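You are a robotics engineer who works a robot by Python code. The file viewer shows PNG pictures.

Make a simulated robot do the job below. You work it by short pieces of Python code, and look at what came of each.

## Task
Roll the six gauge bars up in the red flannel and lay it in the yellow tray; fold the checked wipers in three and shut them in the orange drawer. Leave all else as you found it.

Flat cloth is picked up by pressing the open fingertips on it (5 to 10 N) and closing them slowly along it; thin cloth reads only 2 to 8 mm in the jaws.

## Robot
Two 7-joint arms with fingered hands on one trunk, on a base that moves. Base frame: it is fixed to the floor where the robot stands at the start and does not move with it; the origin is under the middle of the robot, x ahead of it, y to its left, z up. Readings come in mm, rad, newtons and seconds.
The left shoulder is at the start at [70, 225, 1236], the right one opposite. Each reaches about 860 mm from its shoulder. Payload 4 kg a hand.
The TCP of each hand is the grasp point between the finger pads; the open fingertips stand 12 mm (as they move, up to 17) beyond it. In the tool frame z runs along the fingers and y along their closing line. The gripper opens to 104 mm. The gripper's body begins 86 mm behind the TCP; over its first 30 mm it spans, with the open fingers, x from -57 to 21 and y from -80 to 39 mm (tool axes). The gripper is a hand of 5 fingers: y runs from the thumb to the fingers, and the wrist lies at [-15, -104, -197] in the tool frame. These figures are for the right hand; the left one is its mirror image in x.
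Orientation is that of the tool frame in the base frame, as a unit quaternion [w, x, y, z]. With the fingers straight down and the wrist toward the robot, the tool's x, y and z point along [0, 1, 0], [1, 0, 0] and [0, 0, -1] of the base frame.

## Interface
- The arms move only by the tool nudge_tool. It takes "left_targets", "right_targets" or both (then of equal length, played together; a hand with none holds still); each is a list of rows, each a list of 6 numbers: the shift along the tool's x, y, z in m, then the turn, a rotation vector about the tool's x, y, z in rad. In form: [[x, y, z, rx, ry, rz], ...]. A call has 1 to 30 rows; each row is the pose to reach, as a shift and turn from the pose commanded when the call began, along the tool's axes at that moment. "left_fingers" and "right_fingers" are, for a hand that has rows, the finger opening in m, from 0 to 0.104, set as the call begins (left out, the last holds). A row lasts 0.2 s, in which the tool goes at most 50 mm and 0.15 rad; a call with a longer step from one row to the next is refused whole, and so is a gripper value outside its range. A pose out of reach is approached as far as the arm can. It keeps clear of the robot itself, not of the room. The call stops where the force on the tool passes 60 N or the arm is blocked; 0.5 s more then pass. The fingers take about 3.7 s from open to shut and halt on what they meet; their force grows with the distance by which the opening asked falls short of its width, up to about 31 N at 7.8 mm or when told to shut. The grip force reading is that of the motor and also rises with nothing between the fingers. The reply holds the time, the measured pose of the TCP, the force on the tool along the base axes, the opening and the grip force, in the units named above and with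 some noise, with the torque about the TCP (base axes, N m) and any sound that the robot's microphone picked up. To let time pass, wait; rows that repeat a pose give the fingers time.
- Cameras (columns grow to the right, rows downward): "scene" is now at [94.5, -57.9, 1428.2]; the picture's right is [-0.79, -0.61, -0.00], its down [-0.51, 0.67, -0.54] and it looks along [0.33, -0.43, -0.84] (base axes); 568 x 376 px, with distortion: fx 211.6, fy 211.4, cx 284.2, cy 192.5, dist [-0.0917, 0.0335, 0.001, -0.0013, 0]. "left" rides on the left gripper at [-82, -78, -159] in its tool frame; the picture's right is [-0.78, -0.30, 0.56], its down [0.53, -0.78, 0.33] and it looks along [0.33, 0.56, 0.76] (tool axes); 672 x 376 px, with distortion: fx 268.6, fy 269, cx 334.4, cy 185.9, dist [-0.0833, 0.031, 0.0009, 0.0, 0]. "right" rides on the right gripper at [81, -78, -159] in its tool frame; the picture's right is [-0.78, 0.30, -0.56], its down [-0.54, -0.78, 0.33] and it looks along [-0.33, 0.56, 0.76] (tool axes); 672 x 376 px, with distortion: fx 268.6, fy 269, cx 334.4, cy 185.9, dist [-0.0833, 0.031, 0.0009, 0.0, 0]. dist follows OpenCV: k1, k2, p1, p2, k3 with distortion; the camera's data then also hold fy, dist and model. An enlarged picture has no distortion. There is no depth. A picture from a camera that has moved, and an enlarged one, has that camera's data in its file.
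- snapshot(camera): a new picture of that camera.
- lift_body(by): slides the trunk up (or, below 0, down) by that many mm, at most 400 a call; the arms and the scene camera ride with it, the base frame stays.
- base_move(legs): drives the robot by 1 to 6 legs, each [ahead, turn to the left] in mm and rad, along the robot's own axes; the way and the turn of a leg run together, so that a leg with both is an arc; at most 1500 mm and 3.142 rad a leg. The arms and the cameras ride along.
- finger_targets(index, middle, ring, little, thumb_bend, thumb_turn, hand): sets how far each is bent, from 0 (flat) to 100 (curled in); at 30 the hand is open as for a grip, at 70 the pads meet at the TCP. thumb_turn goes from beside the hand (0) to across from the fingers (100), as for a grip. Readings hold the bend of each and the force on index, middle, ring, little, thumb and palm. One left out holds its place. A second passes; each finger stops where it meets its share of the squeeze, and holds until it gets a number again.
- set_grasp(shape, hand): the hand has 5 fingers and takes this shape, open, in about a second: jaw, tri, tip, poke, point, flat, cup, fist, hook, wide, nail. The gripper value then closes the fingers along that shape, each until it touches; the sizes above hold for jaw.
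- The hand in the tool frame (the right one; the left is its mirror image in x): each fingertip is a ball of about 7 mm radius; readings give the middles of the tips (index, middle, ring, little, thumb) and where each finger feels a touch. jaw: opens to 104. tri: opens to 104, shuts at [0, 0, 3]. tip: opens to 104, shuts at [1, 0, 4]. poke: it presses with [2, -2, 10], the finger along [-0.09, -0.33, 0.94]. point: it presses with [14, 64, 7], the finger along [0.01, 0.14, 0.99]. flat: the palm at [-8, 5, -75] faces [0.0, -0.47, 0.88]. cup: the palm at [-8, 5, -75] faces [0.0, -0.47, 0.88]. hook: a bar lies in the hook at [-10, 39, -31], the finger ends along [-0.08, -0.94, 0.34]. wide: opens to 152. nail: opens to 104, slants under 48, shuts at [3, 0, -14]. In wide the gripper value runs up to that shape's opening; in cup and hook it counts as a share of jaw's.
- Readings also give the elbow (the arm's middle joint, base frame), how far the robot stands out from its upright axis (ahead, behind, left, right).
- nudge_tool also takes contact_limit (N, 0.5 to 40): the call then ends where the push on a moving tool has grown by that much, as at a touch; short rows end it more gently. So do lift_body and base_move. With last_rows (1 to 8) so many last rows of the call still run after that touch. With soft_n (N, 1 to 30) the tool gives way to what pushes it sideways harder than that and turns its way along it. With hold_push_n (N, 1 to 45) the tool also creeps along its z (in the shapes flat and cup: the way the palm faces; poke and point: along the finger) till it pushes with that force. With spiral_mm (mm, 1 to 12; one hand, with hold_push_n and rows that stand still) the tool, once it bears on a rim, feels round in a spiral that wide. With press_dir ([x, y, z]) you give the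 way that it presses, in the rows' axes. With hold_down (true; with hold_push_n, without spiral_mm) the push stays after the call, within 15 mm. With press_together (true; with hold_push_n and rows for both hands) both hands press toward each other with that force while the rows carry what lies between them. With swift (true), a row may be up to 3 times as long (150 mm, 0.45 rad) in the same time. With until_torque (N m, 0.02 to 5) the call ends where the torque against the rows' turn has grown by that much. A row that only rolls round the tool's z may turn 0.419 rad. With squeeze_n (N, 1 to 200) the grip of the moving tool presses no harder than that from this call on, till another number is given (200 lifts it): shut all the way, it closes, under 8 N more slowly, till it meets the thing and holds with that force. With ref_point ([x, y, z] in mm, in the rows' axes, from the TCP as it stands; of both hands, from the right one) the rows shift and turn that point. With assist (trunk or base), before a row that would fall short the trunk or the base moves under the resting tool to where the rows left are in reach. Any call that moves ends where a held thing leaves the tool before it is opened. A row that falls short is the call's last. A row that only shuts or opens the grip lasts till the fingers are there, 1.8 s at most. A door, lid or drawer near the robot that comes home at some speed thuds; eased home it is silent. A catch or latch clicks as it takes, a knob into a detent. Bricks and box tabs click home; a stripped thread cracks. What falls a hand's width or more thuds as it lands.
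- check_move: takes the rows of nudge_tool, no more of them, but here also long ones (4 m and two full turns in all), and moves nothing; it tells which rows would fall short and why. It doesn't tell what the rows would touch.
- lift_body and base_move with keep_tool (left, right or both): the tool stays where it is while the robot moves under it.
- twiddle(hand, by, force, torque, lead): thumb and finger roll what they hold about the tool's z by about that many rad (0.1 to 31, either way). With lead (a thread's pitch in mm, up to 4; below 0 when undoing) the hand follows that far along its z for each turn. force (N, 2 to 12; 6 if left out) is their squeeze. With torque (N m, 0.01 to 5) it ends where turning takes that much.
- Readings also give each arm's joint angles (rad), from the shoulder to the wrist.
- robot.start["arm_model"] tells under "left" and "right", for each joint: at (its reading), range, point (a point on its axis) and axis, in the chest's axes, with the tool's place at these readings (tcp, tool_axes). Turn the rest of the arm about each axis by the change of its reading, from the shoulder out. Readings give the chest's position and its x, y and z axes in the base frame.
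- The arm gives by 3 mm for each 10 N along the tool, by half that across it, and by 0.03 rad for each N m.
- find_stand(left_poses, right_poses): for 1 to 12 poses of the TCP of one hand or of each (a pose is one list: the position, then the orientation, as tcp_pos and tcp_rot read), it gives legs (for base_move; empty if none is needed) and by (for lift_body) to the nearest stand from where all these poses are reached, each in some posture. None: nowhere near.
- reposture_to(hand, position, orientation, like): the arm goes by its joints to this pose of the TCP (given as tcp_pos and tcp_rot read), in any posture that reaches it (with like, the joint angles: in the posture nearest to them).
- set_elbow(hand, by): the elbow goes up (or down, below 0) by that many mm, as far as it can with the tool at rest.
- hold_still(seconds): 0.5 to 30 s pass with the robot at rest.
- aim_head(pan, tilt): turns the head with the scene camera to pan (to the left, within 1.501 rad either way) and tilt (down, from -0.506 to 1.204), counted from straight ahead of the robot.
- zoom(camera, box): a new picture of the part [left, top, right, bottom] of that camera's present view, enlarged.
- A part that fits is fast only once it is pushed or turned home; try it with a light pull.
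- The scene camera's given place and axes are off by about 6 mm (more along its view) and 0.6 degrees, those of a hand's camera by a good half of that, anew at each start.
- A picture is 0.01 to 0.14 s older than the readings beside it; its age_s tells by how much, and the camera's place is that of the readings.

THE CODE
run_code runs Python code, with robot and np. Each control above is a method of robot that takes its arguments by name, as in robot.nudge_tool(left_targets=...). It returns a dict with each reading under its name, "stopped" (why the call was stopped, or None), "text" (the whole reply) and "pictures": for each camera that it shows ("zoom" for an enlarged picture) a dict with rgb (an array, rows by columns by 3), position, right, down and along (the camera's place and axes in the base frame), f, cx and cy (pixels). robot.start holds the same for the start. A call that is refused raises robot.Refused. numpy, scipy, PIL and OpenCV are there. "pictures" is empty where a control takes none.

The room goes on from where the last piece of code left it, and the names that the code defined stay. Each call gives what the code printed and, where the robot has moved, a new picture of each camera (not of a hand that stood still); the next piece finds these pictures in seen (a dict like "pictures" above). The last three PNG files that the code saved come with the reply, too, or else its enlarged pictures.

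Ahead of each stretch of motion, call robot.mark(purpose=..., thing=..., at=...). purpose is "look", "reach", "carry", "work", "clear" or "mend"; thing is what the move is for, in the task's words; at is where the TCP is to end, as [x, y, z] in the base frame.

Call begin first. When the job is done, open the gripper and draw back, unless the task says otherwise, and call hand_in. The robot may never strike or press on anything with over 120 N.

Request:
begin()

```text
The code runs in /workdir/runs/start0.
time: 0.0
left_tcp_pos: [302.8, -41.1, 848.0]
left_tcp_rot: [0.0, 0.707, 0.707, 0.001]
left_force: [0.0, 0.0, 0.0]
left_wrist_torque: [0.0, 0.0, 0.0]
left_opening: 103.7
left_grasp_force: 0.1
left_shape: jaw
left_bend: [30.0, 30.0, 30.0, 30.0, 30.0, 97.0]
left_finger forces: [0.0, 0.0, 0.1, 0.0, 0.0, 0.1]
left_fingertips: [[-6.1, 58.1, 3.1], [10.9, 59.0, 3.6], [28.6, 60.2, -0.3], [43.6, 56.5, -19.0], [0.2, -59.3, 1.8]]
left_joint angles: [-0.183, -0.054, -0.986, 2.149, -0.691, -1.625, 0.731]
left_elbow: [21.0, 191.0, 910.0]
right_tcp_pos: [350.6, -434.3, 845.2]
right_tcp_rot: [-0.001, 0.707, 0.707, -0.001]
right_force: [0.0, 0.0, 0.0]
right_wrist_torque: [0.0, 0.0, 0.0]
right_opening: 103.7
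right_grasp_force: 0.0
right_shape: jaw
right_bend: [30.0, 30.0, 30.0, 30.0, 30.0, 97.0]
right_finger forces: [0.0, 0.0, 0.0, 0.1, 0.0, 0.1]
right_fingertips: [[6.0, 58.4, 3.4], [-10.5, 59.1, 4.6], [-28.1, 59.1, -0.2], [-43.0, 57.0, -18.5], [0.2, -58.7, 2.3]]
right_joint angles: [-0.202, 1.812, -0.763, 2.135, -0.134, -0.407, 1.868]
right_elbow: [97.0, -549.0, 1296.0]
trunk travel left (down, up): [-731.0, 209.0]
robot x, y, heading: [4.0, -0.8, 0.002]
stands out: [430.0, 270.0, 310.0, 620.0]
chest position: [0.1, -0.3, 1235.5]
chest axes: [[1.0, 0.0, -0.0001], [0.0, 1.0, 0.0002], [0.0001, -0.0002, 1.0]]
head pan, tilt: [-0.915, 1.0]
at 0 s; pictures: scene, right, left
```

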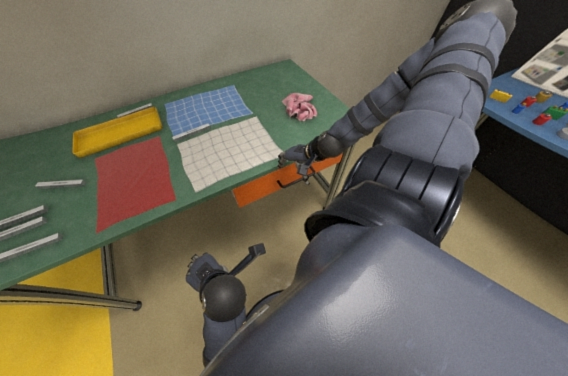

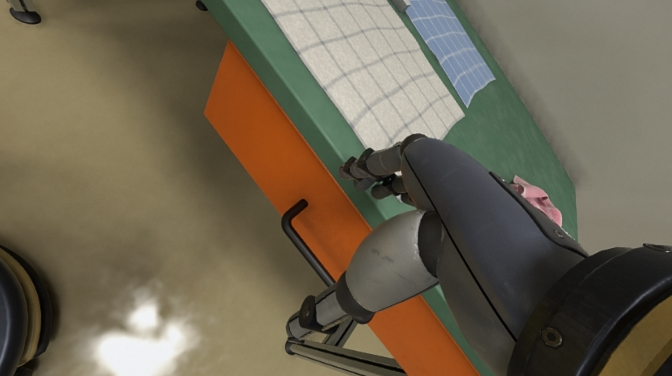

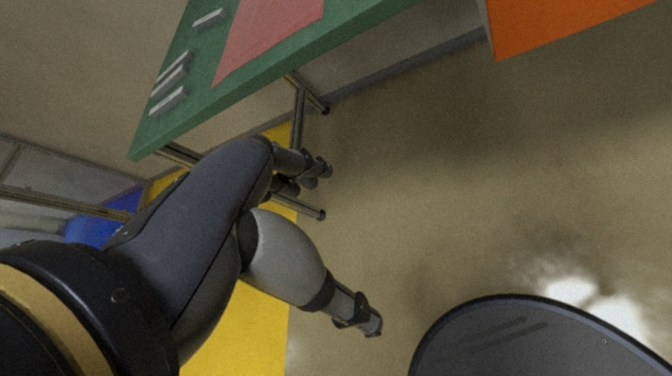

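```python
import numpy as np, cv2, json
from PIL import Image
print(robot.start.keys())
for k,v in robot.start.items():
    if k not in ('pictures','text'): print(k, v)
for c,p in robot.start['pictures'].items():
    print(c, {k:(v if k!='rgb' else v.shape) for k,v in p.items()})
r=robot.zoom(camera='scene', box=[0,80,190,280])
r=robot.zoom(camera='scene', box=[150,50,360,220])
print({k:(v if k!='rgb' else v.shape) for k,v in r['pictures']['zoom'].items()})
print(r['text'])
```

```text
dict_keys(['stopped', 'text', 'time', 'left_tcp_pos', 'left_tcp_rot', 'left_force', 'left_wrist_torque', 'left_opening', 'left_grasp_force', 'left_shape', 'left_bend', 'left_finger forces', 'left_fingertips', 'left_joint angles', 'left_elbow', 'right_tcp_pos', 'right_tcp_rot', 'right_force', 'right_wrist_torque', 'right_opening', 'right_grasp_force', 'right_shape', 'right_bend', 'right_finger forces', 'right_fingertips', 'right_joint angles', 'right_elbow', 'trunk travel left (down, up)', 'robot x, y, heading', 'stands out', 'chest position', 'chest axes', 'head pan, tilt', 'pictures', 'arm_model'])
stopped None
time 0.0
left_tcp_pos [302.8, -41.1, 848.0]
left_tcp_rot [0.0, 0.707, 0.707, 0.001]
left_force [0.0, 0.0, 0.0]
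left_wrist_torque [0.0, 0.0, 0.0]
left_opening 103.7
left_grasp_force 0.1
left_shape jaw
left_bend [30.0, 30.0, 30.0, 30.0, 30.0, 97.0]
left_finger forces [0.0, 0.0, 0.1, 0.0, 0.0, 0.1]
left_fingertips [[-6.1, 58.1, 3.1], [10.9, 59.0, 3.6], [28.6, 60.2, -0.3], [43.6, 56.5, -19.0], [0.2, -59.3, 1.8]]
left_joint angles [-0.183, -0.054, -0.986, 2.149, -0.691, -1.625, 0.731]
left_elbow [21.0, 191.0, 910.0]
right_tcp_pos [350.6, -434.3, 845.2]
right_tcp_rot [-0.001, 0.707, 0.707, -0.001]
right_force [0.0, 0.0, 0.0]
right_wrist_torque [0.0, 0.0, 0.0]
right_opening 103.7
right_grasp_force 0.0
right_shape jaw
right_bend [30.0, 30.0, 30.0, 30.0, 30.0, 97.0]
right_finger forces [0.0, 0.0, 0.0, 0.1, 0.0, 0.1]
right_fingertips [[6.0, 58.4, 3.4], [-10.5, 59.1, 4.6], [-28.1, 59.1, -0.2], [-43.0, 57.0, -18.5], [0.2, -58.7, 2.3]]
right_joint angles [-0.202, 1.812, -0.763, 2.135, -0.134, -0.407, 1.868]
right_elbow [97.0, -549.0, 1296.0]
trunk travel left (down, up) [-731.0, 209.0]
robot x, y, heading [4.0, -0.8, 0.002]
stands out [430.0, 270.0, 310.0, 620.0]
chest position [0.1, -0.3, 1235.5]
chest axes [[1.0, 0.0, -0.0001], [0.0, 1.0, 0.0002], [0.0001, -0.0002, 1.0]]
head pan, tilt [-0.915, 1.0]
arm_model {'left': {'at': [-0.18239, -0.05411, -0.98594, 2.1492, -0.69098, -1.62543, 0.73112], 'range': [[-1.15192, 2.96706], [-0.40143, 2.56563], [-2.56563, 2.56563], [0.03491, 2.51327], [-2.86234, 2.86234], [-2.00713, 2.00713], [-3.00197, 3.00197]], 'point': [[69.9, 155.3, 0.0], [69.9, 225.3, 0.0], [52.0, 219.9, -97.2], [21.2, 190.7, -325.1], [79.8, 114.5, -293.6], [197.9, -26.2, -190.2], [231.1, -26.1, -234.1]], 'axis': [[0.0, -1.0, 0.0002], [0.9834, 0.0, -0.1813], [0.1811, 0.0543, 0.982], [-0.8145, -0.5513, 0.1807], [-0.5605, 0.6674, -0.4903], [-0.5323, -0.7439, -0.4041], [-0.6029, -0.002, 0.7978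]], 'slides': [False, False, False, False, False, False, False], 'tcp': [302.6, -40.7, -387.3], 'tool_axes': [[-0.0005, 1.0, 0.002], [1.0, 0.0005, 0.0014], [0.0014, 0.002, -1.0]]}, 'right': {'at': [-0.20281, 1.8113, -0.76288, 2.13419, -0.13422, -0.40719, 1.86698], 'range': [[-1.15192, 2.96706], [-0.40143, 2.56563], [-2.56563, 2.56563], [0.03491, 2.51327], [-2.86234, 2.86234], [-2.00713, 2.00713], [-3.00197, 3.00197]], 'point': [[69.9, -154.7, 0.1], [69.9, -224.7, 0.1], [74.6, -320.9, 23.2], [97.2, -548.5, 61.1], [149.6, -529.1, -23.2], [246.3, -449.1, -192.6], [279.4, -449.0, -236.5]], 'axis': [[0.0, -1.0, 0.0002], [-0.9795, 0.0, 0.2013], [0.0479, -0.9712, 0.2335], [0.8181, 0.1723, 0.5486], [0.4588, 0.3794, -0.8034], [0.7644, 0.2924, 0.5746], [0.6007, 0.0008, -0.7995]], 'slides': [False, False, False, False, False, False, False], 'tcp': [350.5, -433.9, -390.0], 'tool_axes': [[-0.0009, 1.0, 0.0004], [1.0, 0.0009, -0.0014], [-0.0014, 0.0004, -1.0]]}}
scene {'position': array([  94.5,  -57.9, 1428.2]), 'right': array([-7.924e-01, -6.100e-01, -1.000e-04]), 'down': array([-0.5136,  0.6673, -0.5393]), 'along': array([ 0.329 , -0.4274, -0.8421]), 'f': 211.6, 'cx': 284.2, 'cy': 192.5, 'fy': 211.4, 'dist': array([-0.0917,  0.0335,  0.001 , -0.0013,  0.    ]), 'model': 'radial', 'age_s': 0.069, 'rgb': (376, 568, 3)}
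right {'position': array([ 272.4, -353.2, 1004.2]), 'right': array([ 0.2978, -0.7773,  0.5542]), 'down': array([-0.7774, -0.5344, -0.3318]), 'along': array([ 0.5541, -0.332 , -0.7634]), 'f': 268.6, 'cx': 334.4, 'cy': 185.9, 'fy': 269.0, 'dist': array([-0.0833,  0.031 ,  0.0009,  0.    ,  0.    ]), 'model': 'radial', 'age_s': 0.065, 'rgb': (376, 672, 3)}
left {'position': array([ 223.5, -122.5, 1006.1]), 'right': array([-0.2956, -0.7739, -0.5601]), 'down': array([-0.7768,  0.5359, -0.3306]), 'along': array([ 0.5559,  0.3373, -0.7597]), 'f': 268.6, 'cx': 334.4, 'cy': 185.9, 'fy': 269.0, 'dist': array([-0.0833,  0.031 ,  0.0009,  0.    ,  0.    ]), 'model': 'radial', 'age_s': 0.095, 'rgb': (376, 672, 3)}
{'position': array([  94.5,  -57.9, 1428.2]), 'right': array([-7.924e-01, -6.100e-01, -1.000e-04]), 'down': array([-0.5136,  0.6673, -0.5393]), 'along': array([ 0.329 , -0.4274, -0.8421]), 'f': 443.3, 'cx': 349.1, 'cy': 317.1, 'age_s': 0.069, 'rgb': (377, 568, 3)}
2.09 times; it has an f, cx and cy of its own
at 0 s; pictures: 002_zoom.png, 003_zoom.png
```

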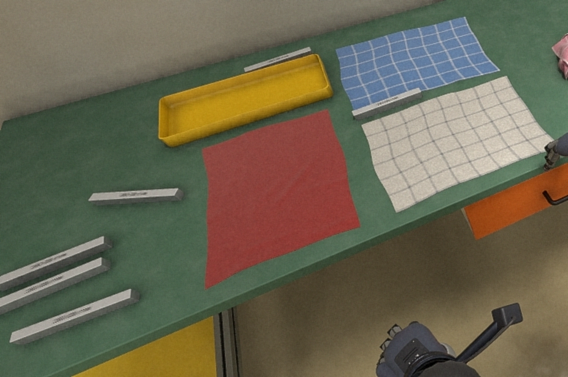

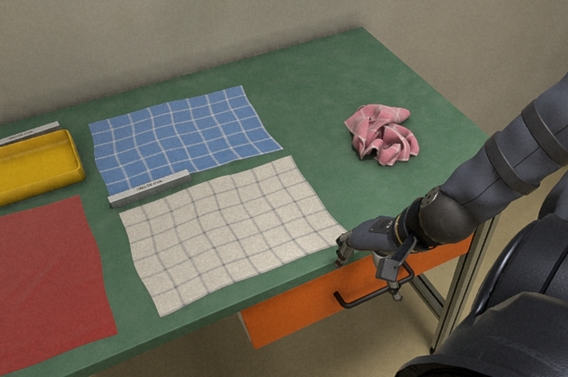

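```python
r=robot.zoom(camera='scene', box=[270,85,335,128])
r=robot.zoom(camera='scene', box=[0,165,110,275])
r=robot.zoom(camera='scene', box=[105,85,235,160])
```

```text
at 0 s; pictures: 004_zoom.png, 005_zoom.png, 006_zoom.png
```

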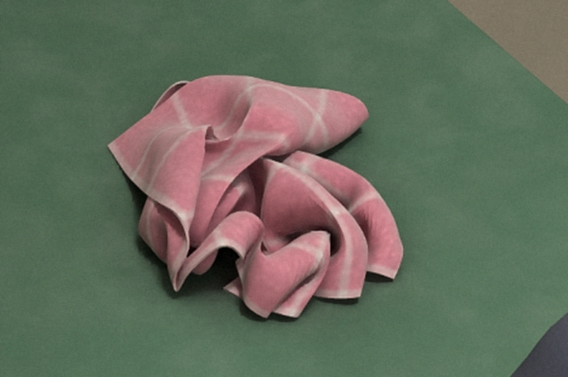

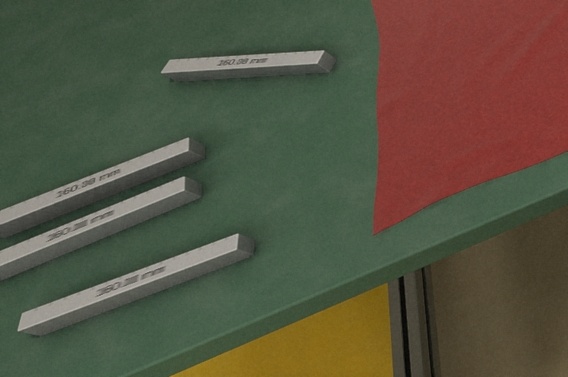

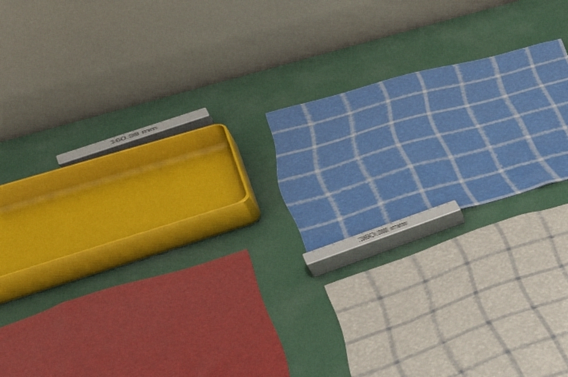

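```python
from scipy.spatial.transform import Rotation as Rot
def und(p,uv):
    uv=np.atleast_2d(np.array(uv,float))
    fy=p.get('fy',p['f'])
    if 'dist' in p:
        K=np.array([[p['f'],0,p['cx']],[0,fy,p['cy']],[0,0,1]])
        n=cv2.undistortPointsIter(uv.reshape(-1,1,2),K,np.array(p['dist'],float),None,None,(3,50,1e-9)).reshape(-1,2)
    else:
        n=np.c_[(uv[:,0]-p['cx'])/p['f'],(uv[:,1]-p['cy'])/fy]
    return n
def rays(p,uv):
    n=und(p,uv)
    d=n[:,:1]*p['right']+n[:,1:]*p['down']+p['along']
    return d/np.linalg.norm(d,axis=1,keepdims=True)
def onz(p,uv,z):
    d=rays(p,uv); t=(z-p['position'][2])/d[:,2]
    return p['position']+d*t[:,None]
def proj(p,P):
    P=np.atleast_2d(np.array(P,float))-p['position']
    x=P@p['right'];y=P@p['down'];z=P@p['along']
    x=x/z;y=y/z
    if 'dist' in p:
        k1,k2,p1,p2,k3=p['dist'];r2=x*x+y*y
        s=1+k1*r2+k2*r2*r2+k3*r2**3
        x,y=x*s+2*p1*x*y+p2*(r2+2*x*x), y*s+p1*(r2+2*y*y)+2*p2*x*y
    return np.c_[x*p['f']+p['cx'],y*p.get('fy',p['f'])+p['cy']]
def tri(obs):
    A=np.zeros((3,3));b=np.zeros(3)
    for p,uv in obs:
        d=rays(p,uv)[0];M=np.eye(3)-np.outer(d,d);A+=M;b+=M@p['position']
    X=np.linalg.solve(A,b)
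    err=[np.linalg.norm((np.eye(3)-np.outer(rays(p,uv)[0],rays(p,uv)[0]))@(X-p['position'])) for p,uv in obs]
    return X.round(1),np.round(err,1)
S0=robot.start['pictures']
print(tri([(S0['scene'],(239,207.5)),(S0['right'],(204,113)),(S0['left'],(497,60))]))
print(tri([(S0['scene'],(96,232)),(S0['left'],(212,87))]))
print(tri([(S0['scene'],(176,199)),(S0['left'],(323,18))]))
print(tri([(S0['scene'],(253,112)),(S0['right'],(495,79))]))
print(tri([(S0['scene'],(256,116)),(S0['right'],(464,114))]))
robot.mark(purpose='look',thing='table with bars, flannel, tray and wipers',at=[302.8,-41.1,848.0])
r=robot.aim_head(pan=0.0,tilt=0.9)
print(r['text'])
```

```text
(array([ 503.4, -277.4,  650.8]), array([0.8, 0.9, 0.6]))
(array([712. , 120.2, 823.4]), array([2.9, 2.9]))
(array([ 609. , -116.8,  818.8]), array([3.7, 3.7]))
(array([ 623.1, -547. ,  910.1]), array([2.5, 2.5]))
(array([ 675.2, -605.3,  829. ]), array([1.1, 1.1]))
time: 1.6
left_tcp_pos: [302.8, -41.1, 848.0]
left_tcp_rot: [0.0, 0.707, 0.707, 0.001]
left_force: [0.0, 0.1, 0.0]
left_wrist_torque: [-0.01, 0.0, 0.0]
left_opening: 103.7
left_grasp_force: 0.0
left_shape: jaw
left_bend: [30.0, 30.0, 30.0, 30.0, 30.0, 97.0]
left_finger forces: [0.0, 0.1, 0.0, 0.0, 0.1, 0.0]
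left_fingertips: [[-6.1, 58.1, 3.1], [10.9, 59.0, 3.6], [28.6, 60.2, -0.3], [43.6, 56.5, -19.0], [0.2, -59.3, 1.8]]
left_joint angles: [-0.183, -0.054, -0.986, 2.149, -0.691, -1.625, 0.731]
left_elbow: [21.0, 191.0, 910.0]
right_tcp_pos: [350.6, -434.3, 845.2]
right_tcp_rot: [-0.001, 0.706, 0.708, -0.001]
right_force: [0.0, -0.2, 0.1]
right_wrist_torque: [0.02, 0.0, 0.02]
right_opening: 103.7
right_grasp_force: 0.0
right_shape: jaw
right_bend: [30.0, 30.0, 30.0, 30.0, 30.0, 97.0]
right_finger forces: [0.1, 0.1, 0.0, 0.0, 0.0, 0.0]
right_fingertips: [[6.0, 58.4, 3.4], [-10.5, 59.1, 4.6], [-28.1, 59.1, -0.2], [-43.0, 57.0, -18.5], [0.2, -58.7, 2.3]]
right_joint angles: [-0.202, 1.812, -0.763, 2.135, -0.134, -0.407, 1.868]
right_elbow: [97.0, -549.0, 1296.0]
trunk travel left (down, up): [-731.0, 209.0]
robot x, y, heading: [4.0, -0.8, 0.002]
stands out: [430.0, 270.0, 310.0, 620.0]
chest position: [0.1, -0.3, 1235.5]
chest axes: [[1.0, 0.0, -0.0001], [0.0, 1.0, 0.0002], [0.0001, -0.0002, 1.0]]
head pan, tilt: [0.002, 0.902]
at 2 s; pictures: scene
```

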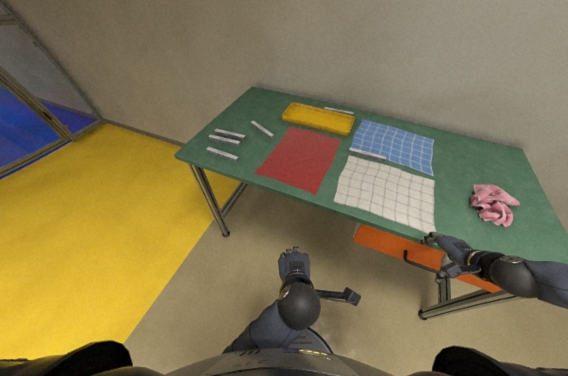

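```python
S1=seen['scene']
def Z(cam,box):
    return robot.zoom(camera=cam,box=box)['pictures']['zoom']
zs=Z('scene',[320,115,460,240])
zr=Z('right',[380,0,560,160])
zl=Z('left',[120,0,340,170])
print(zs['rgb'].shape,zr['rgb'].shape,zl['rgb'].shape)
```

```text
(377, 568, 3) (378, 672, 3) (378, 672, 3)
at 2 s; pictures: 009_zoom.png, 010_zoom.png, 011_zoom.png
```

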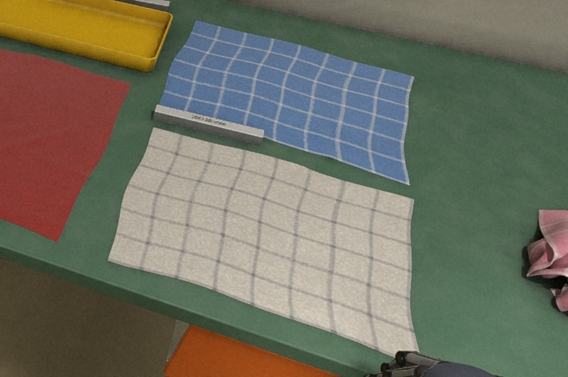

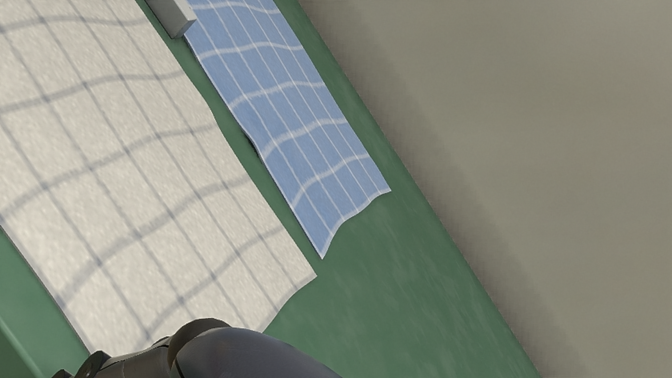

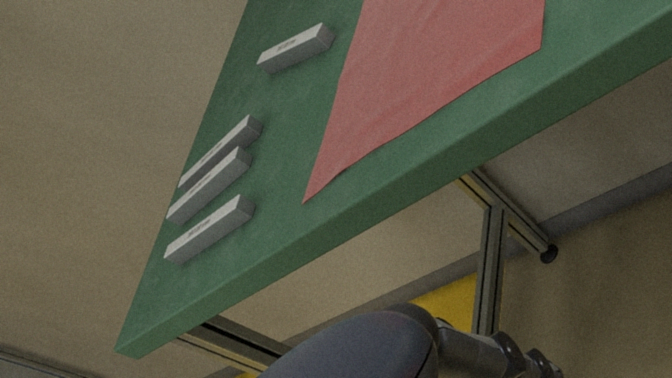

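```python
print(tri([(zs,(414,77)),(zr,(391,191))]))
print(tri([(zs,(409,185)),(zr,(322,260))]))
print(tri([(zs,(414,200)),(zr,(317,276))]))
print(tri([(zs,(57,240)),(zl,(541,49))]))
print(tri([(S1,(255.5,174)),(zl,(303,203))]))
print(tri([(S1,(174.5,155)),(zl,(115,349))]))
def topview(p,z,xr,yr,s=1.0,fn=None,grid=100,ang=0,org=(0,0)):
    # picture up = +x (of frame), left=+y
    xs=np.arange(xr[1],xr[0],-1/s);ys=np.arange(yr[1],yr[0],-1/s)
    X,Y=np.meshgrid(xs,ys,indexing='ij')
    c,sn=np.cos(ang),np.sin(ang)
    P=np.c_[org[0]+c*X.ravel()-sn*Y.ravel(),org[1]+sn*X.ravel()+c*Y.ravel(),np.full(X.size,z)]
    uv=proj(p,P)
    bad=((P-p['position'])@p['along'])<30
    uv[bad]=-10
    uv=uv.reshape(X.shape+(2,)).astype(np.float32)
    im=cv2.remap(np.ascontiguousarray(p['rgb']),uv[...,0],uv[...,1],cv2.INTER_CUBIC)
    if grid:
        for x in np.arange(np.ceil(xr[0]/grid)*grid,xr[1],grid):
            v=int(round((xr[1]-x)*s));
            ov=im.copy();cv2.line(ov,(0,v),(im.shape[1],v),(255,255,0),1);im=cv2.addWeighted(im,.7,ov,.3,0);cv2.putText(im,str(int(x)),(2,v-2),0,0.4,(255,255,255),1)
        for y in np.arange(np.ceil(yr[0]/grid)*grid,yr[1],grid):
            u=int(round((yr[1]-y)*s));ov=im.copy();cv2.line(ov,(u,0),(u,im.shape[0]),(255,255,0),1);im=cv2.addWeighted(im,.7,ov,.3,0);cv2.putText(im,str(int(y)),(u+2,12),0,0.4,(255,255,255),1)
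    if fn: Image.fromarray(im).save(fn)
    return im
topview(S1,820,(100,1300),(-1150,650),0.6,'top.png');
```

```text
(array([ 939.6, -728.4,  826.9]), array([0.6, 0.6]))
(array([ 697.7, -610.4,  828.6]), array([1.6, 1.6]))
(array([ 668. , -602.2,  830.7]), array([1.4, 1.4]))
(array([ 605.9, -114.2,  820.9]), array([1.2, 1.2]))
(array([699.7, 117. , 827.7]), array([4., 4.]))
(array([821. , 486.4, 823.7]), array([3.1, 3.1]))
at 2 s; pictures: top.png
```

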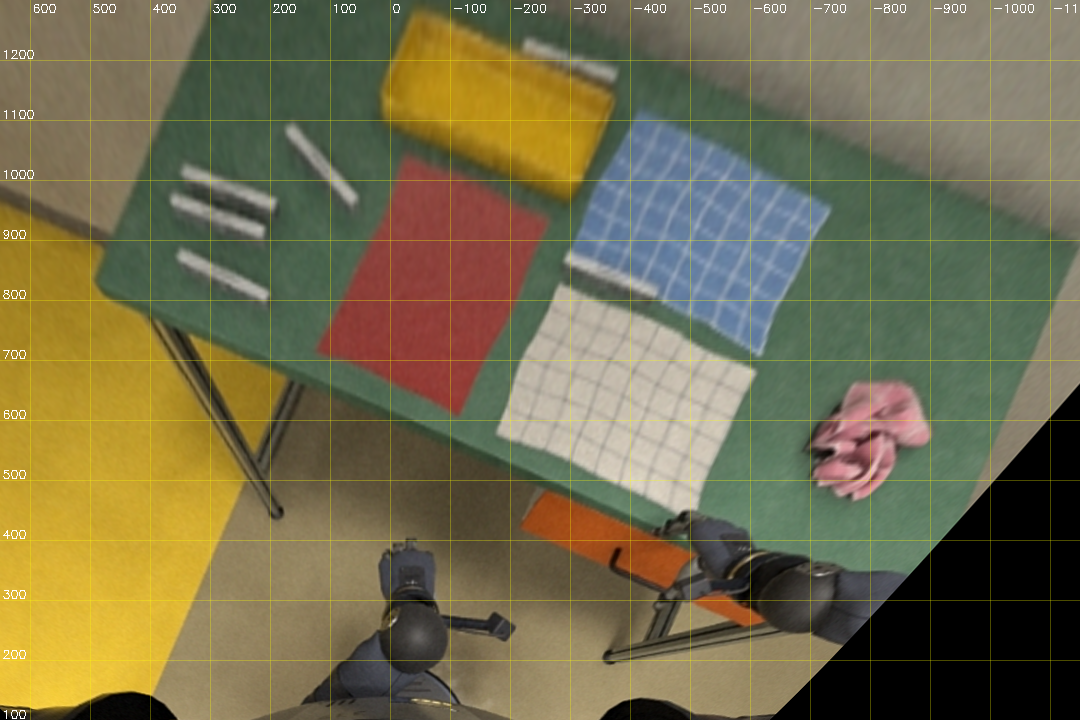

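```python
def mosaic(cam,boxes,z,xr,yr,s,fn,ang=0,org=(0,0),grid=100):
    base=robot.snapshot(camera=cam)['pictures'][cam]
    im=topview(base,z,xr,yr,s,None,0,ang,org)
    tiles=[]
    for b in boxes:
        p=Z(cam,b);tiles.append(p)
        t=topview(p,z,xr,yr,s,None,0,ang,org)
        q=dict(p);m=np.zeros_like(p['rgb']);m[3:-3,3:-3]=255;q['rgb']=m
        mm=topview(q,z,xr,yr,s,None,0,ang,org)[...,0]>250
        im[mm]=t[mm]
    im=gridon(im,xr,yr,s,grid)
    if fn: Image.fromarray(im).save(fn)
    return im,tiles
def gridon(im,xr,yr,s,grid):
    if not grid: return im
    ov=im.copy()
    for x in np.arange(np.ceil(xr[0]/grid)*grid,xr[1],grid):
        v=int(round((xr[1]-x)*s));cv2.line(ov,(0,v),(im.shape[1],v),(255,255,0),1)
    for y in np.arange(np.ceil(yr[0]/grid)*grid,yr[1],grid):
        u=int(round((yr[1]-y)*s));cv2.line(ov,(u,0),(u,im.shape[0]),(255,255,0),1)
    im=cv2.addWeighted(im,.75,ov,.25,0)
    for x in np.arange(np.ceil(xr[0]/grid)*grid,xr[1],grid):
        v=int(round((xr[1]-x)*s));cv2.putText(im,str(int(x)),(2,v-2),0,0.4,(255,255,255),1)
    for y in np.arange(np.ceil(yr[0]/grid)*grid,yr[1],grid):
        u=int(round((yr[1]-y)*s));cv2.putText(im,str(int(y)),(u+2,12),0,0.4,(255,255,255),1)
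    return im
boxes=[[x,y,x+120,y+80] for x in (160,260,360,448) for y in (75,140,200)]
A=np.radians(-22.6)
im,tiles=mosaic('scene',boxes,825,(450,1350),(-750,850),0.9,'top.png',A)
```

```text
at 2 s; pictures: top.png
```

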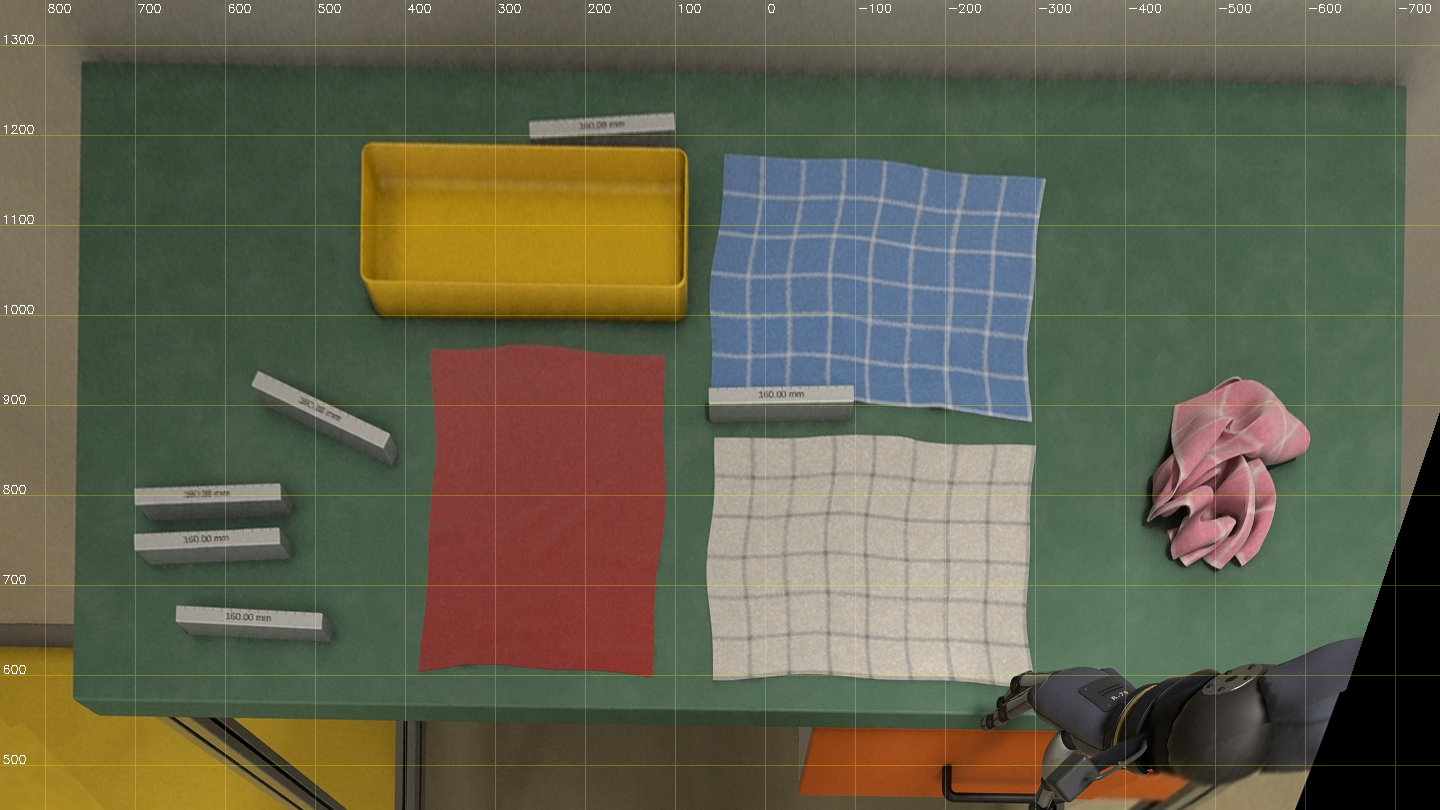

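```python
for z in (150,250,350,450,600):
    print(z, onz(S0['left'],[(412,372),(440,318),(520,295),(600,310),(670,350)],z)[:,:2].round().tolist(), onz(S0['right'],[(2,250),(45,290),(57,320),(35,370)],z)[:,:2].round().tolist(), onz(S1,[(322,332),(338,347)],z)[:,:2].round().tolist())
z1=Z('scene',[250,290,380,376])
z2=Z('left',[140,35,215,125])
z3=Z('scene',[275,92,365,145])
```

```text
150 [[157.0, 237.0], [256.0, 96.0], [233.0, -119.0], [149.0, -243.0], [63.0, -289.0]] [[257.0, -55.0], [215.0, -166.0], [173.0, -223.0], [91.0, -253.0]] [[218.0, -198.0], [151.0, -273.0]]
250 [[164.0, 195.0], [252.0, 71.0], [232.0, -119.0], [157.0, -229.0], [81.0, -269.0]] [[259.0, -90.0], [222.0, -188.0], [184.0, -238.0], [112.0, -265.0]] [[211.0, -182.0], [149.0, -251.0]]
350 [[172.0, 153.0], [248.0, 45.0], [231.0, -120.0], [166.0, -215.0], [100.0, -250.0]] [[261.0, -125.0], [229.0, -210.0], [196.0, -253.0], [133.0, -276.0]] [[204.0, -167.0], [147.0, -230.0]]
450 [[180.0, 111.0], [245.0, 20.0], [230.0, -120.0], [175.0, -201.0], [119.0, -230.0]] [[263.0, -160.0], [235.0, -232.0], [208.0, -268.0], [155.0, -288.0]] [[197.0, -152.0], [146.0, -209.0]]
600 [[192.0, 48.0], [239.0, -19.0], [228.0, -121.0], [188.0, -180.0], [147.0, -201.0]] [[265.0, -212.0], [245.0, -264.0], [225.0, -291.0], [187.0, -306.0]] [[187.0, -129.0], [143.0, -177.0]]
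at 2 s; pictures: 025_zoom.png, 026_zoom.png, 027_zoom.png
```

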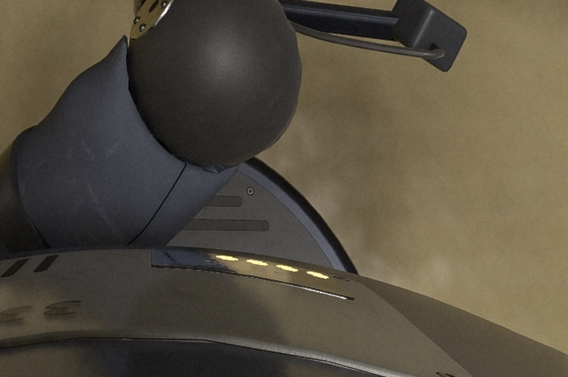

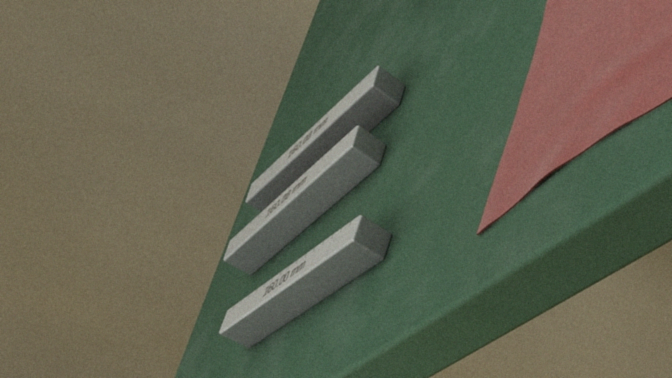

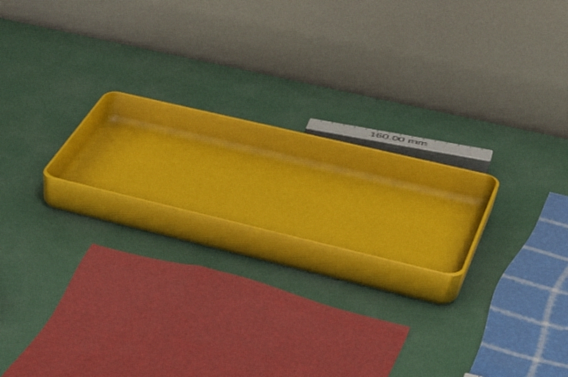

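```python
A=np.radians(-23.7)
def toT(P):
    P=np.array(P,float);c,s=np.cos(A),np.sin(A);o=P.copy()
    o[...,0]=c*P[...,0]+s*P[...,1];o[...,1]=-s*P[...,0]+c*P[...,1];return o
def toB(P):
    P=np.array(P,float);c,s=np.cos(A),np.sin(A);o=P.copy()
    o[...,0]=c*P[...,0]-s*P[...,1];o[...,1]=s*P[...,0]+c*P[...,1];return o
np.set_printoptions(suppress=True,precision=1,linewidth=160)
print('bottom',toT(onz(z2,[(383,260),(391,235),(249,348)],825)))
for h in (14,16,18,20): print(h,toT(onz(z2,[(355,243),(363,214),(220,333)],825+h)).tolist())
print('tray bottom',toT(onz(z3,[(48,207),(450,303)],825)))
for h in (25,30,35): print(h,toT(onz(z3,[(44,176),(463,278),(500,177),(110,91)],825+h)).round().tolist())
print('bar f',toT(onz(z3,[(306,130),(311,118),(492,150),(491,161)],825+17)))
# arm model
AM=robot.start['arm_model']
def fk(side,q):
    m=AM[side];R=np.eye(3);t=np.zeros(3);pts=[];axs=[]
    for i in range(7):
        p=np.array(m['point'][i]);a=np.array(m['axis'][i]);a=a/np.linalg.norm(a)
        pts.append(R@p+t);axs.append(R@a)
        Ri=Rot.from_rotvec(a*(q[i]-m['at'][i])).as_matrix()
        t=t+R@(p-Ri@p);R=R@Ri
    return R@np.array(m['tcp'])+t,R@np.array(m['tool_axes']).T,np.array(pts),np.array(axs)
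def ik(side,P,Rm,q0,it=150,pref=None):
    rg=np.array(AM[side]['range']);q=np.array(q0,float)
    for k in range(it):
        p,R,pts,axs=fk(side,q)
        e=np.r_[(P-p)/300,Rot.from_matrix(Rm@R.T).as_rotvec()]
        if np.linalg.norm(e)<1e-3: break
        J=np.r_[np.cross(axs,p-pts).T/300,axs.T]
        dq=J.T@np.linalg.solve(J@J.T+0.003*np.eye(6),e)
        dq*=min(1,0.3/np.abs(dq).max())
        q=np.clip(q+dq,rg[:,0]+.03,rg[:,1]-.03)
    return q,np.linalg.norm(e[:3])*300,np.linalg.norm(e[3:]),pts[3]
print(fk('left',AM['left']['at'])[:2])
```

```text
bottom [[620.6 491.2 825. ]
 [637.1 491.  825. ]
 [624.3 646.6 825. ]]
14 [[622.0197297004416, 493.0062419026359, 839.0], [642.1624359329563, 495.07756387239726, 839.0], [629.3327624970525, 654.7007368417187, 839.0]]
16 [[617.6136191385183, 486.8382038235919, 841.0], [637.5152397189383, 488.88473438737174, 841.0], [624.8391231164983, 646.5973966090053, 841.0]]
18 [[613.207508576595, 480.670165744548, 843.0], [632.8680435049203, 482.69190490234615, 843.0], [620.345483735944, 638.4940563762918, 843.0]]
20 [[608.8013980146716, 474.50212766550396, 845.0], [628.2208472909022, 476.4990754173206, 845.0], [615.8518443553899, 630.3907161435784, 845.0]]
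tray bottom [[987.4 443.2 825. ]
 [993.9 108.8 825. ]]
25 [[991.0, 448.0, 850.0], [992.0, 105.0, 850.0], [1139.0, 108.0, 850.0], [1137.0, 450.0, 850.0]]
30 [[984.0, 445.0, 855.0], [985.0, 104.0, 855.0], [1131.0, 107.0, 855.0], [1129.0, 447.0, 855.0]]
35 [[976.0, 441.0, 860.0], [977.0, 104.0, 860.0], [1122.0, 107.0, 860.0], [1120.0, 443.0, 860.0]]
bar f [[1158.8  276.4  842. ]
 [1179.4  278.2  842. ]
 [1191.7  123.1  842. ]
 [1174.4  120.3  842. ]]
(array([ 302.6,  -40.7, -387.3]), array([[-0.,  1.,  0.],
       [ 1.,  0.,  0.],
       [ 0.,  0., -1.]]))
at 2 s; pictures: none, as the robot has not moved
```

```python
im,tiles=mosaic('scene',boxes,825,(450,1350),(-750,850),0.9,'top.png',A)
def q2R(q): return Rot.from_quat([q[1],q[2],q[3],q[0]]).as_matrix()
def R2q(R):
    x,y,z,w=Rot.from_matrix(R).as_quat();return [float(w),float(x),float(y),float(z)]
R0=np.array([[0,1,0],[1,0,0],[0,0,-1.]]).T
def Rz(a): return Rot.from_rotvec([0,0,a]).as_matrix()
def ori(yaw=0,pitch=0,roll=0):
    # table-frame orientation; degrees. pitch>0: fingers point ahead; roll>0: fingers point to the hand's left
    return Rz(np.radians(yaw))@Rot.from_rotvec([0,-np.radians(pitch),0]).as_matrix()@Rot.from_rotvec([np.radians(roll),0,0]).as_matrix()@R0
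def ypr(R):
    e=Rot.from_matrix(R@R0.T).as_euler('ZYX',degrees=True);return np.array([e[0],-e[1],e[2]])
def reach_test(stand,chz,side,P,R,head=0,q0=None):
    Rh=Rz(np.radians(head));p=Rh.T@(np.array(P,float)-[stand[0],stand[1],chz]);Rr=Rh.T@R
    best=None
    for q in ([q0] if q0 is not None else [])+[[0.3,0.5,-0.6,1.5,0,-0.8,0.8],[0.6,1.0,-0.7,1.5,-0.1,-0.5,1.3],AM[side]['at']]:
        s=ik(side,p,Rr,q)
        if best is None or s[1]+100*s[2]<best[1]+100*best[2]-0.5: best=s
    return best
tests=[('left',(629,570,835),ori()),('left',(740,615,835),ori()),('left',(865,500,835),ori(-28)),('left',(820,255,850),ori()),('left',(615,345,835),ori(-20)),('left',(1062,325,840),ori()),
('right',(890,-5,835),ori()),('right',(1176,198,835),ori(4,8)),('right',(830,500,835),ori()),('right',(615,165,835),ori(20)),('right',(1062,225,840),ori())]
for st,chz in (((345,350),1150),((360,380),1120)):
    print(st,chz)
    for s,P,R in tests:
        q,e,er,el=reach_test(st,chz,s,P,R);print(s,P,round(e,1),round(er,3),np.round(q,2).tolist(),(el+[st[0],st[1],chz]).round())
```

```text
(345, 350) 1150
left (629, 570, 835) 128.6 0.334 [-0.59, 0.65, -0.09, 2.48, 0.11, -1.51, 0.64] [284. 772. 919.]
left (740, 615, 835) 0.1 0.0 [-0.01, 1.05, -0.31, 2.45, 0.49, -1.36, 0.9] [432. 858. 980.]
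left (865, 500, 835) 0.0 0.0 [0.61, 0.71, -0.73, 1.98, 0.72, -1.29, 0.38] [575. 779. 945.]
left (820, 255, 850) 0.0 0.0 [0.54, -0.18, -0.9, 1.75, -0.2, -1.82, 0.84] [591. 500. 880.]
left (615, 345, 835) 5.0 0.016 [0.12, 0.19, -1.14, 2.48, -0.29, -1.91, 0.67] [463. 619. 826.]
left (1062, 325, 840) 0.1 0.0 [1.04, -0.15, -0.71, 0.83, 0.15, -1.23, 0.66] [702. 512. 999.]
right (890, -5, 835) 0.1 0.0 [0.42, 1.01, -0.45, 1.86, 0.77, -1.17, 0.53] [ 506. -149.  990.]
right (1176, 198, 835) 5.0 0.008 [1.31, -0.04, -0.68, 0.13, 0.6, -0.62, 0.08] [ 737.  150. 1081.]
right (830, 500, 835) 0.0 0.0 [0.56, -0.31, -0.91, 1.53, -0.26, -1.72, 0.89] [589. 242. 895.]
right (615, 165, 835) 152.0 0.345 [-0.38, 1.3, -0.42, 2.48, 0.19, -1.21, 1.0] [ 396. -190. 1054.]
right (1062, 225, 840) 0.1 0.0 [0.95, 0.21, -0.69, 1.14, 0.36, -1.27, 0.53] [688.  70. 972.]
(360, 380) 1120
left (629, 570, 835) 167.6 0.49 [-0.53, 0.5, -0.24, 2.48, -0.04, -1.75, 0.54] [300. 760. 858.]
left (740, 615, 835) 22.0 0.071 [-0.04, 0.34, -0.02, 2.48, 0.26, -1.83, 0.3] [437. 716. 809.]
left (865, 500, 835) 0.1 0.0 [0.64, 0.63, -0.72, 2.06, 0.69, -1.44, 0.44] [606. 788. 908.]
left (820, 255, 850) 0.0 0.0 [0.58, -0.28, -0.92, 1.73, -0.23, -1.9, 0.85] [611. 499. 865.]
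left (615, 345, 835) 0.2 0.001 [-0.01, -0.05, -1.15, 2.48, -0.52, -1.98, 0.45] [434. 570. 791.]
left (1062, 325, 840) 0.3 0.0 [1.06, -0.2, -0.71, 0.88, 0.12, -1.32, 0.69] [717. 527. 976.]
right (890, -5, 835) 0.0 0.0 [0.38, 1.13, -0.38, 1.9, 0.9, -1.15, 0.5] [ 502. -140.  991.]
right (1176, 198, 835) 0.1 0.0 [1.19, 0.15, -0.7, 0.57, 0.56, -0.85, 0.2] [ 741.  119. 1014.]
right (830, 500, 835) 0.0 0.0 [0.57, -0.25, -0.91, 1.71, -0.23, -1.85, 0.85] [610. 253. 861.]
right (615, 165, 835) 257.9 0.509 [0.29, 2.08, -1.07, 2.48, 0.1, -0.74, 1.47] [ 397. -141. 1263.]
right (1062, 225, 840) 0.1 0.0 [0.94, 0.3, -0.67, 1.28, 0.42, -1.36, 0.52] [697.  70. 944.]
at 2 s; pictures: top.png
```

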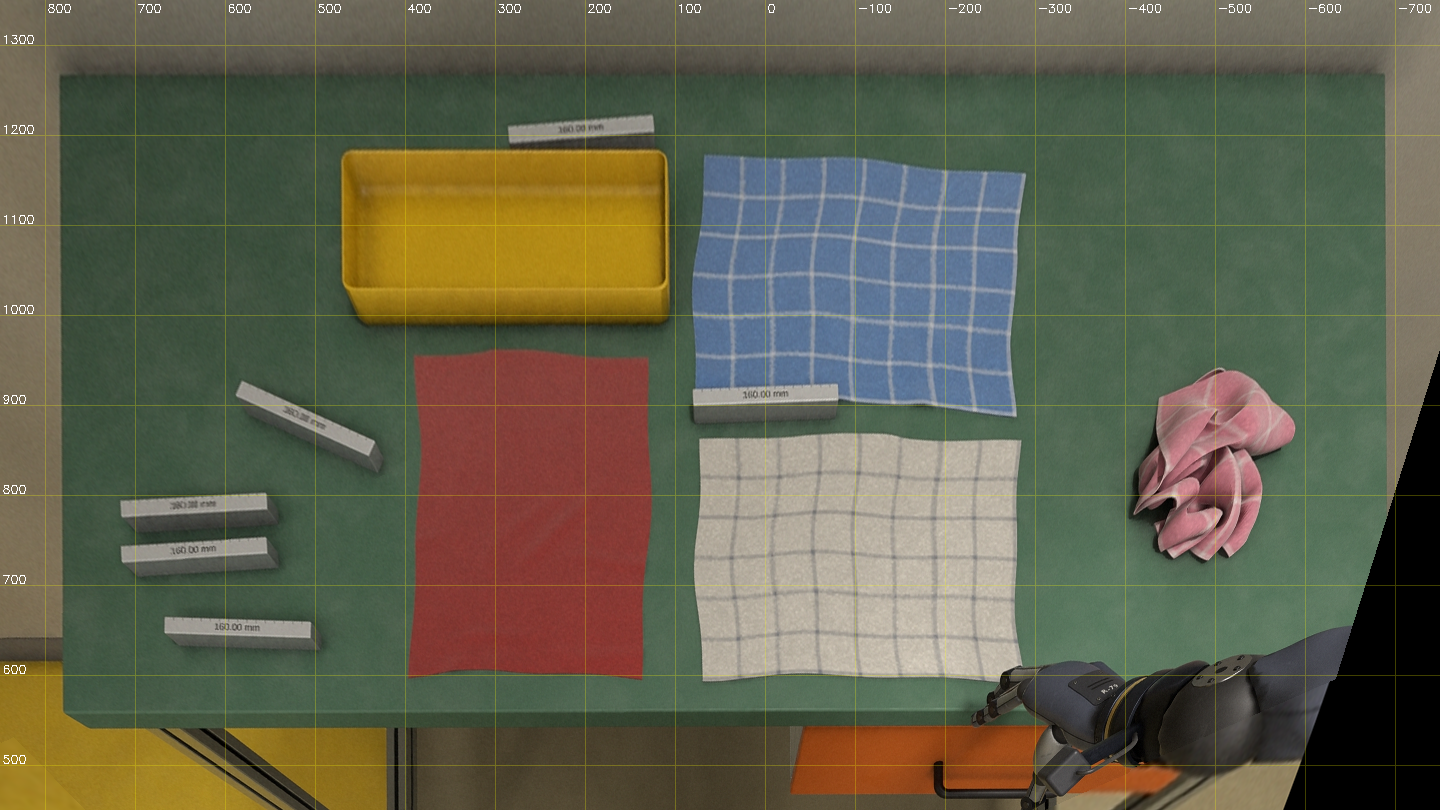

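```python
def vpose(stand,P,R,head=0):
    Rh=Rz(np.radians(head));p=Rh.T@(np.array(P,float)-[stand[0],stand[1],0]);return [float(x) for x in p]+R2q(Rh.T@R)
def fs(stand,items,head=0):
    kw={}
    for s in ('left','right'):
        l=[vpose(stand,P,R,head) for ss,P,R in items if ss==s]
        if l: kw[s+'_poses']=l
    r=robot.find_stand(**kw);return r['text']
tests=[('left',(630,570,835),ori()),('left',(740,615,835),ori()),('left',(862,495,835),ori(-23)),('left',(828,262,850),ori()),('left',(625,355,835),ori(-15)),('left',(930,355,835),ori(-15)),
('right',(895,0,835),ori()),('right',(1176,200,835),ori(4,6)),('right',(828,510,835),ori(-23)),('right',(895,480,835),ori(-23)),('right',(625,170,835),ori(15)),('right',(1062,280,840),ori())]
for st in ((340,360),):
    for t in tests: print(t[0],t[1],fs(st,[t]))
```

```text
left (630, 570, 835) legs: []
by: 100.0
left (740, 615, 835) legs: []
by: 0.0
left (862, 495, 835) legs: []
by: 0.0
left (828, 262, 850) legs: []
by: 0.0
left (625, 355, 835) legs: []
by: 0.0
left (930, 355, 835) legs: []
by: 0.0
right (895, 0, 835) legs: []
by: 0.0
right (1176, 200, 835) legs: [[150.0, 0.0]]
by: -100.0
right (828, 510, 835) legs: [[0.0, -1.571], [-75.0, 0.0], [0.0, 1.571]]
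by: 0.0
right (895, 480, 835) legs: [[0.0, 0.785], [106.1, 0.0], [0.0, -0.785]]
by: 0.0
right (625, 170, 835) legs: []
by: 100.0
right (1062, 280, 840) legs: [[75.0, 0.0]]
by: -100.0
at 2 s; pictures: scene
```

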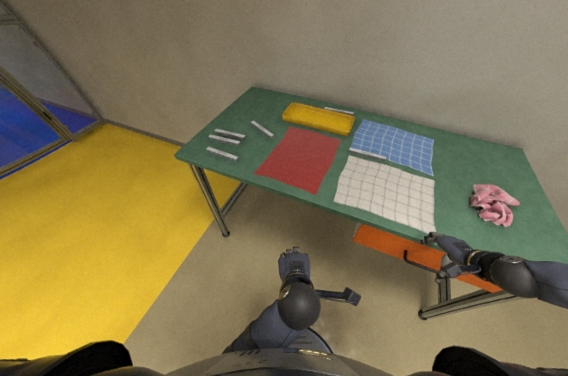

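```python
ST=dict(robot.start)
def upd(r):
    for k,v in r.items():
        if k not in('pictures',): ST[k]=v
    return r
upd(r if 'left_tcp_pos' in r else robot.start)
def poseB(s): return np.array(ST[s+'_tcp_pos'],float),q2R(ST[s+'_tcp_rot'])
def rowB(p0,Rr0,p,R): return [float(x) for x in np.r_[Rr0.T@(p-p0)/1000,Rot.from_matrix(Rr0.T@R).as_rotvec()]]
def chkv(stand,s,poses,head=0,dz=0):
    p0,Rr0=poseB(s);rows=[]
    for P,R in poses:
        v=vpose(stand,np.array(P)-[0,0,dz],R,head);rows.append(rowB(p0,Rr0,np.array(v[:3]),q2R(v[3:])))
    return robot.check_move(**{s+'_targets':rows})['text']
rdy=((780,120,980),ori(10))
for st,hd,dz in (((340,360),0,-100),((360,380),0,-100),((330,380),20,-80),((350,400),10,-100)):
    print(st,hd,dz)
    print(' f',chkv(st,'right',[rdy,((1176,200,900),ori(4,6)),((1176,200,835),ori(4,6))],hd,dz))
    print(' d',chkv(st,'right',[rdy,((828,510,900),ori(-23)),((828,510,835),ori(-23))],hd,0))
    print(' tray',chkv(st,'right',[rdy,((1062,280,900),ori()),((1062,280,840),ori())],hd,dz))
```

```text
(340, 360) 0 -100
 f right hand would fall short: row 2, 3 (row 2: the arm is stretched; short by 5.0 mm and 0.0 rad; no clear posture reaches the last pose from here; it does with the base 100.0 mm ahead and 0.0 to the left; with assist the robot looks for a place from which the rows are in reach)
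right fingertips at the last pose, as now bent (base frame): [[894.0, -151.0, 939.0], [896.0, -168.0, 938.0], [897.0, -185.0, 942.0], [894.0, -200.0, 961.0], [778.0, -165.0, 928.0]]
 d every row is in reach
right fingertips at the last pose, as now bent (base frame): [[545.0, 133.0, 833.0], [539.0, 117.0, 832.0], [532.0, 101.0, 836.0], [525.0, 88.0, 855.0], [435.0, 173.0, 834.0]]
 tray every row is in reach
right fingertips at the last pose, as now bent (base frame): [[781.0, -75.0, 938.0], [781.0, -92.0, 937.0], [781.0, -109.0, 941.0], [779.0, -124.0, 960.0], [664.0, -81.0, 939.0]]
(360, 380) 0 -100
 f every row is in reach
right fingertips at the last pose, as now bent (base frame): [[874.0, -171.0, 939.0], [876.0, -188.0, 938.0], [877.0, -205.0, 942.0], [874.0, -220.0, 961.0], [758.0, -185.0, 928.0]]
 d every row is in reach
right fingertips at the last pose, as now bent (base frame): [[525.0, 113.0, 833.0], [519.0, 97.0, 832.0], [512.0, 81.0, 836.0], [505.0, 68.0, 855.0], [415.0, 153.0, 834.0]]
 tray every row is in reach
right fingertips at the last pose, as now bent (base frame): [[761.0, -95.0, 938.0], [762.0, -112.0, 937.0], [761.0, -129.0, 941.0], [759.0, -144.0, 960.0], [644.0, -100.0, 939.0]]
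(330, 380) 20 -80
 f right hand would fall short: row 1 (row 1: joint 2, 4 at its end (1 is at the shoulder); short by 11.0 mm and 0.017 rad; another posture of the arm reaches the last pose; with assist the robot looks for a place from which the rows are in reach)
right fingertips at the last pose, as now bent (base frame): [[791.0, -469.0, 919.0], [787.0, -486.0, 918.0], [782.0, -502.0, 922.0], [774.0, -516.0, 941.0], [677.0, -443.0, 907.0]]
 d right hand would fall short: row 2 (row 2: joint 4 at its end (1 is at the shoulder); short by 390.0 mm and 0.559 rad; another posture of the arm reaches the last pose; with assist the robot looks for a place from which the rows are in reach)
right fingertips at the last pose, as now bent (base frame): [[560.0, -83.0, 833.0], [549.0, -97.0, 832.0], [537.0, -109.0, 836.0], [525.0, -119.0, 855.0], [470.0, -8.0, 834.0]]
 tray right hand would fall short: row 1 (row 1: joint 2, 4 at its end (1 is at the shoulder); short by 11.0 mm and 0.017 rad; another posture of the arm reaches the last pose; with assist the robot looks for a place from which the rows are in reach)
right fingertips at the last pose, as now bent (base frame): [[710.0, -359.0, 918.0], [705.0, -375.0, 917.0], [699.0, -391.0, 921.0], [692.0, -405.0, 940.0], [598.0, -324.0, 919.0]]
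(350, 400) 10 -100
 f every row is in reach
right fingertips at the last pose, as now bent (base frame): [[837.0, -341.0, 939.0], [836.0, -358.0, 938.0], [834.0, -375.0, 942.0], [828.0, -390.0, 961.0], [721.0, -335.0, 928.0]]
 d every row is in reach
right fingertips at the last pose, as now bent (base frame): [[543.0, -1.0, 833.0], [534.0, -16.0, 832.0], [525.0, -30.0, 836.0], [515.0, -42.0, 855.0], [441.0, 57.0, 834.0]]
 tray every row is in reach
right fingertips at the last pose, as now bent (base frame): [[739.0, -247.0, 938.0], [737.0, -263.0, 937.0], [734.0, -280.0, 941.0], [729.0, -295.0, 960.0], [622.0, -232.0, 939.0]]
at 2 s; pictures: scene
```

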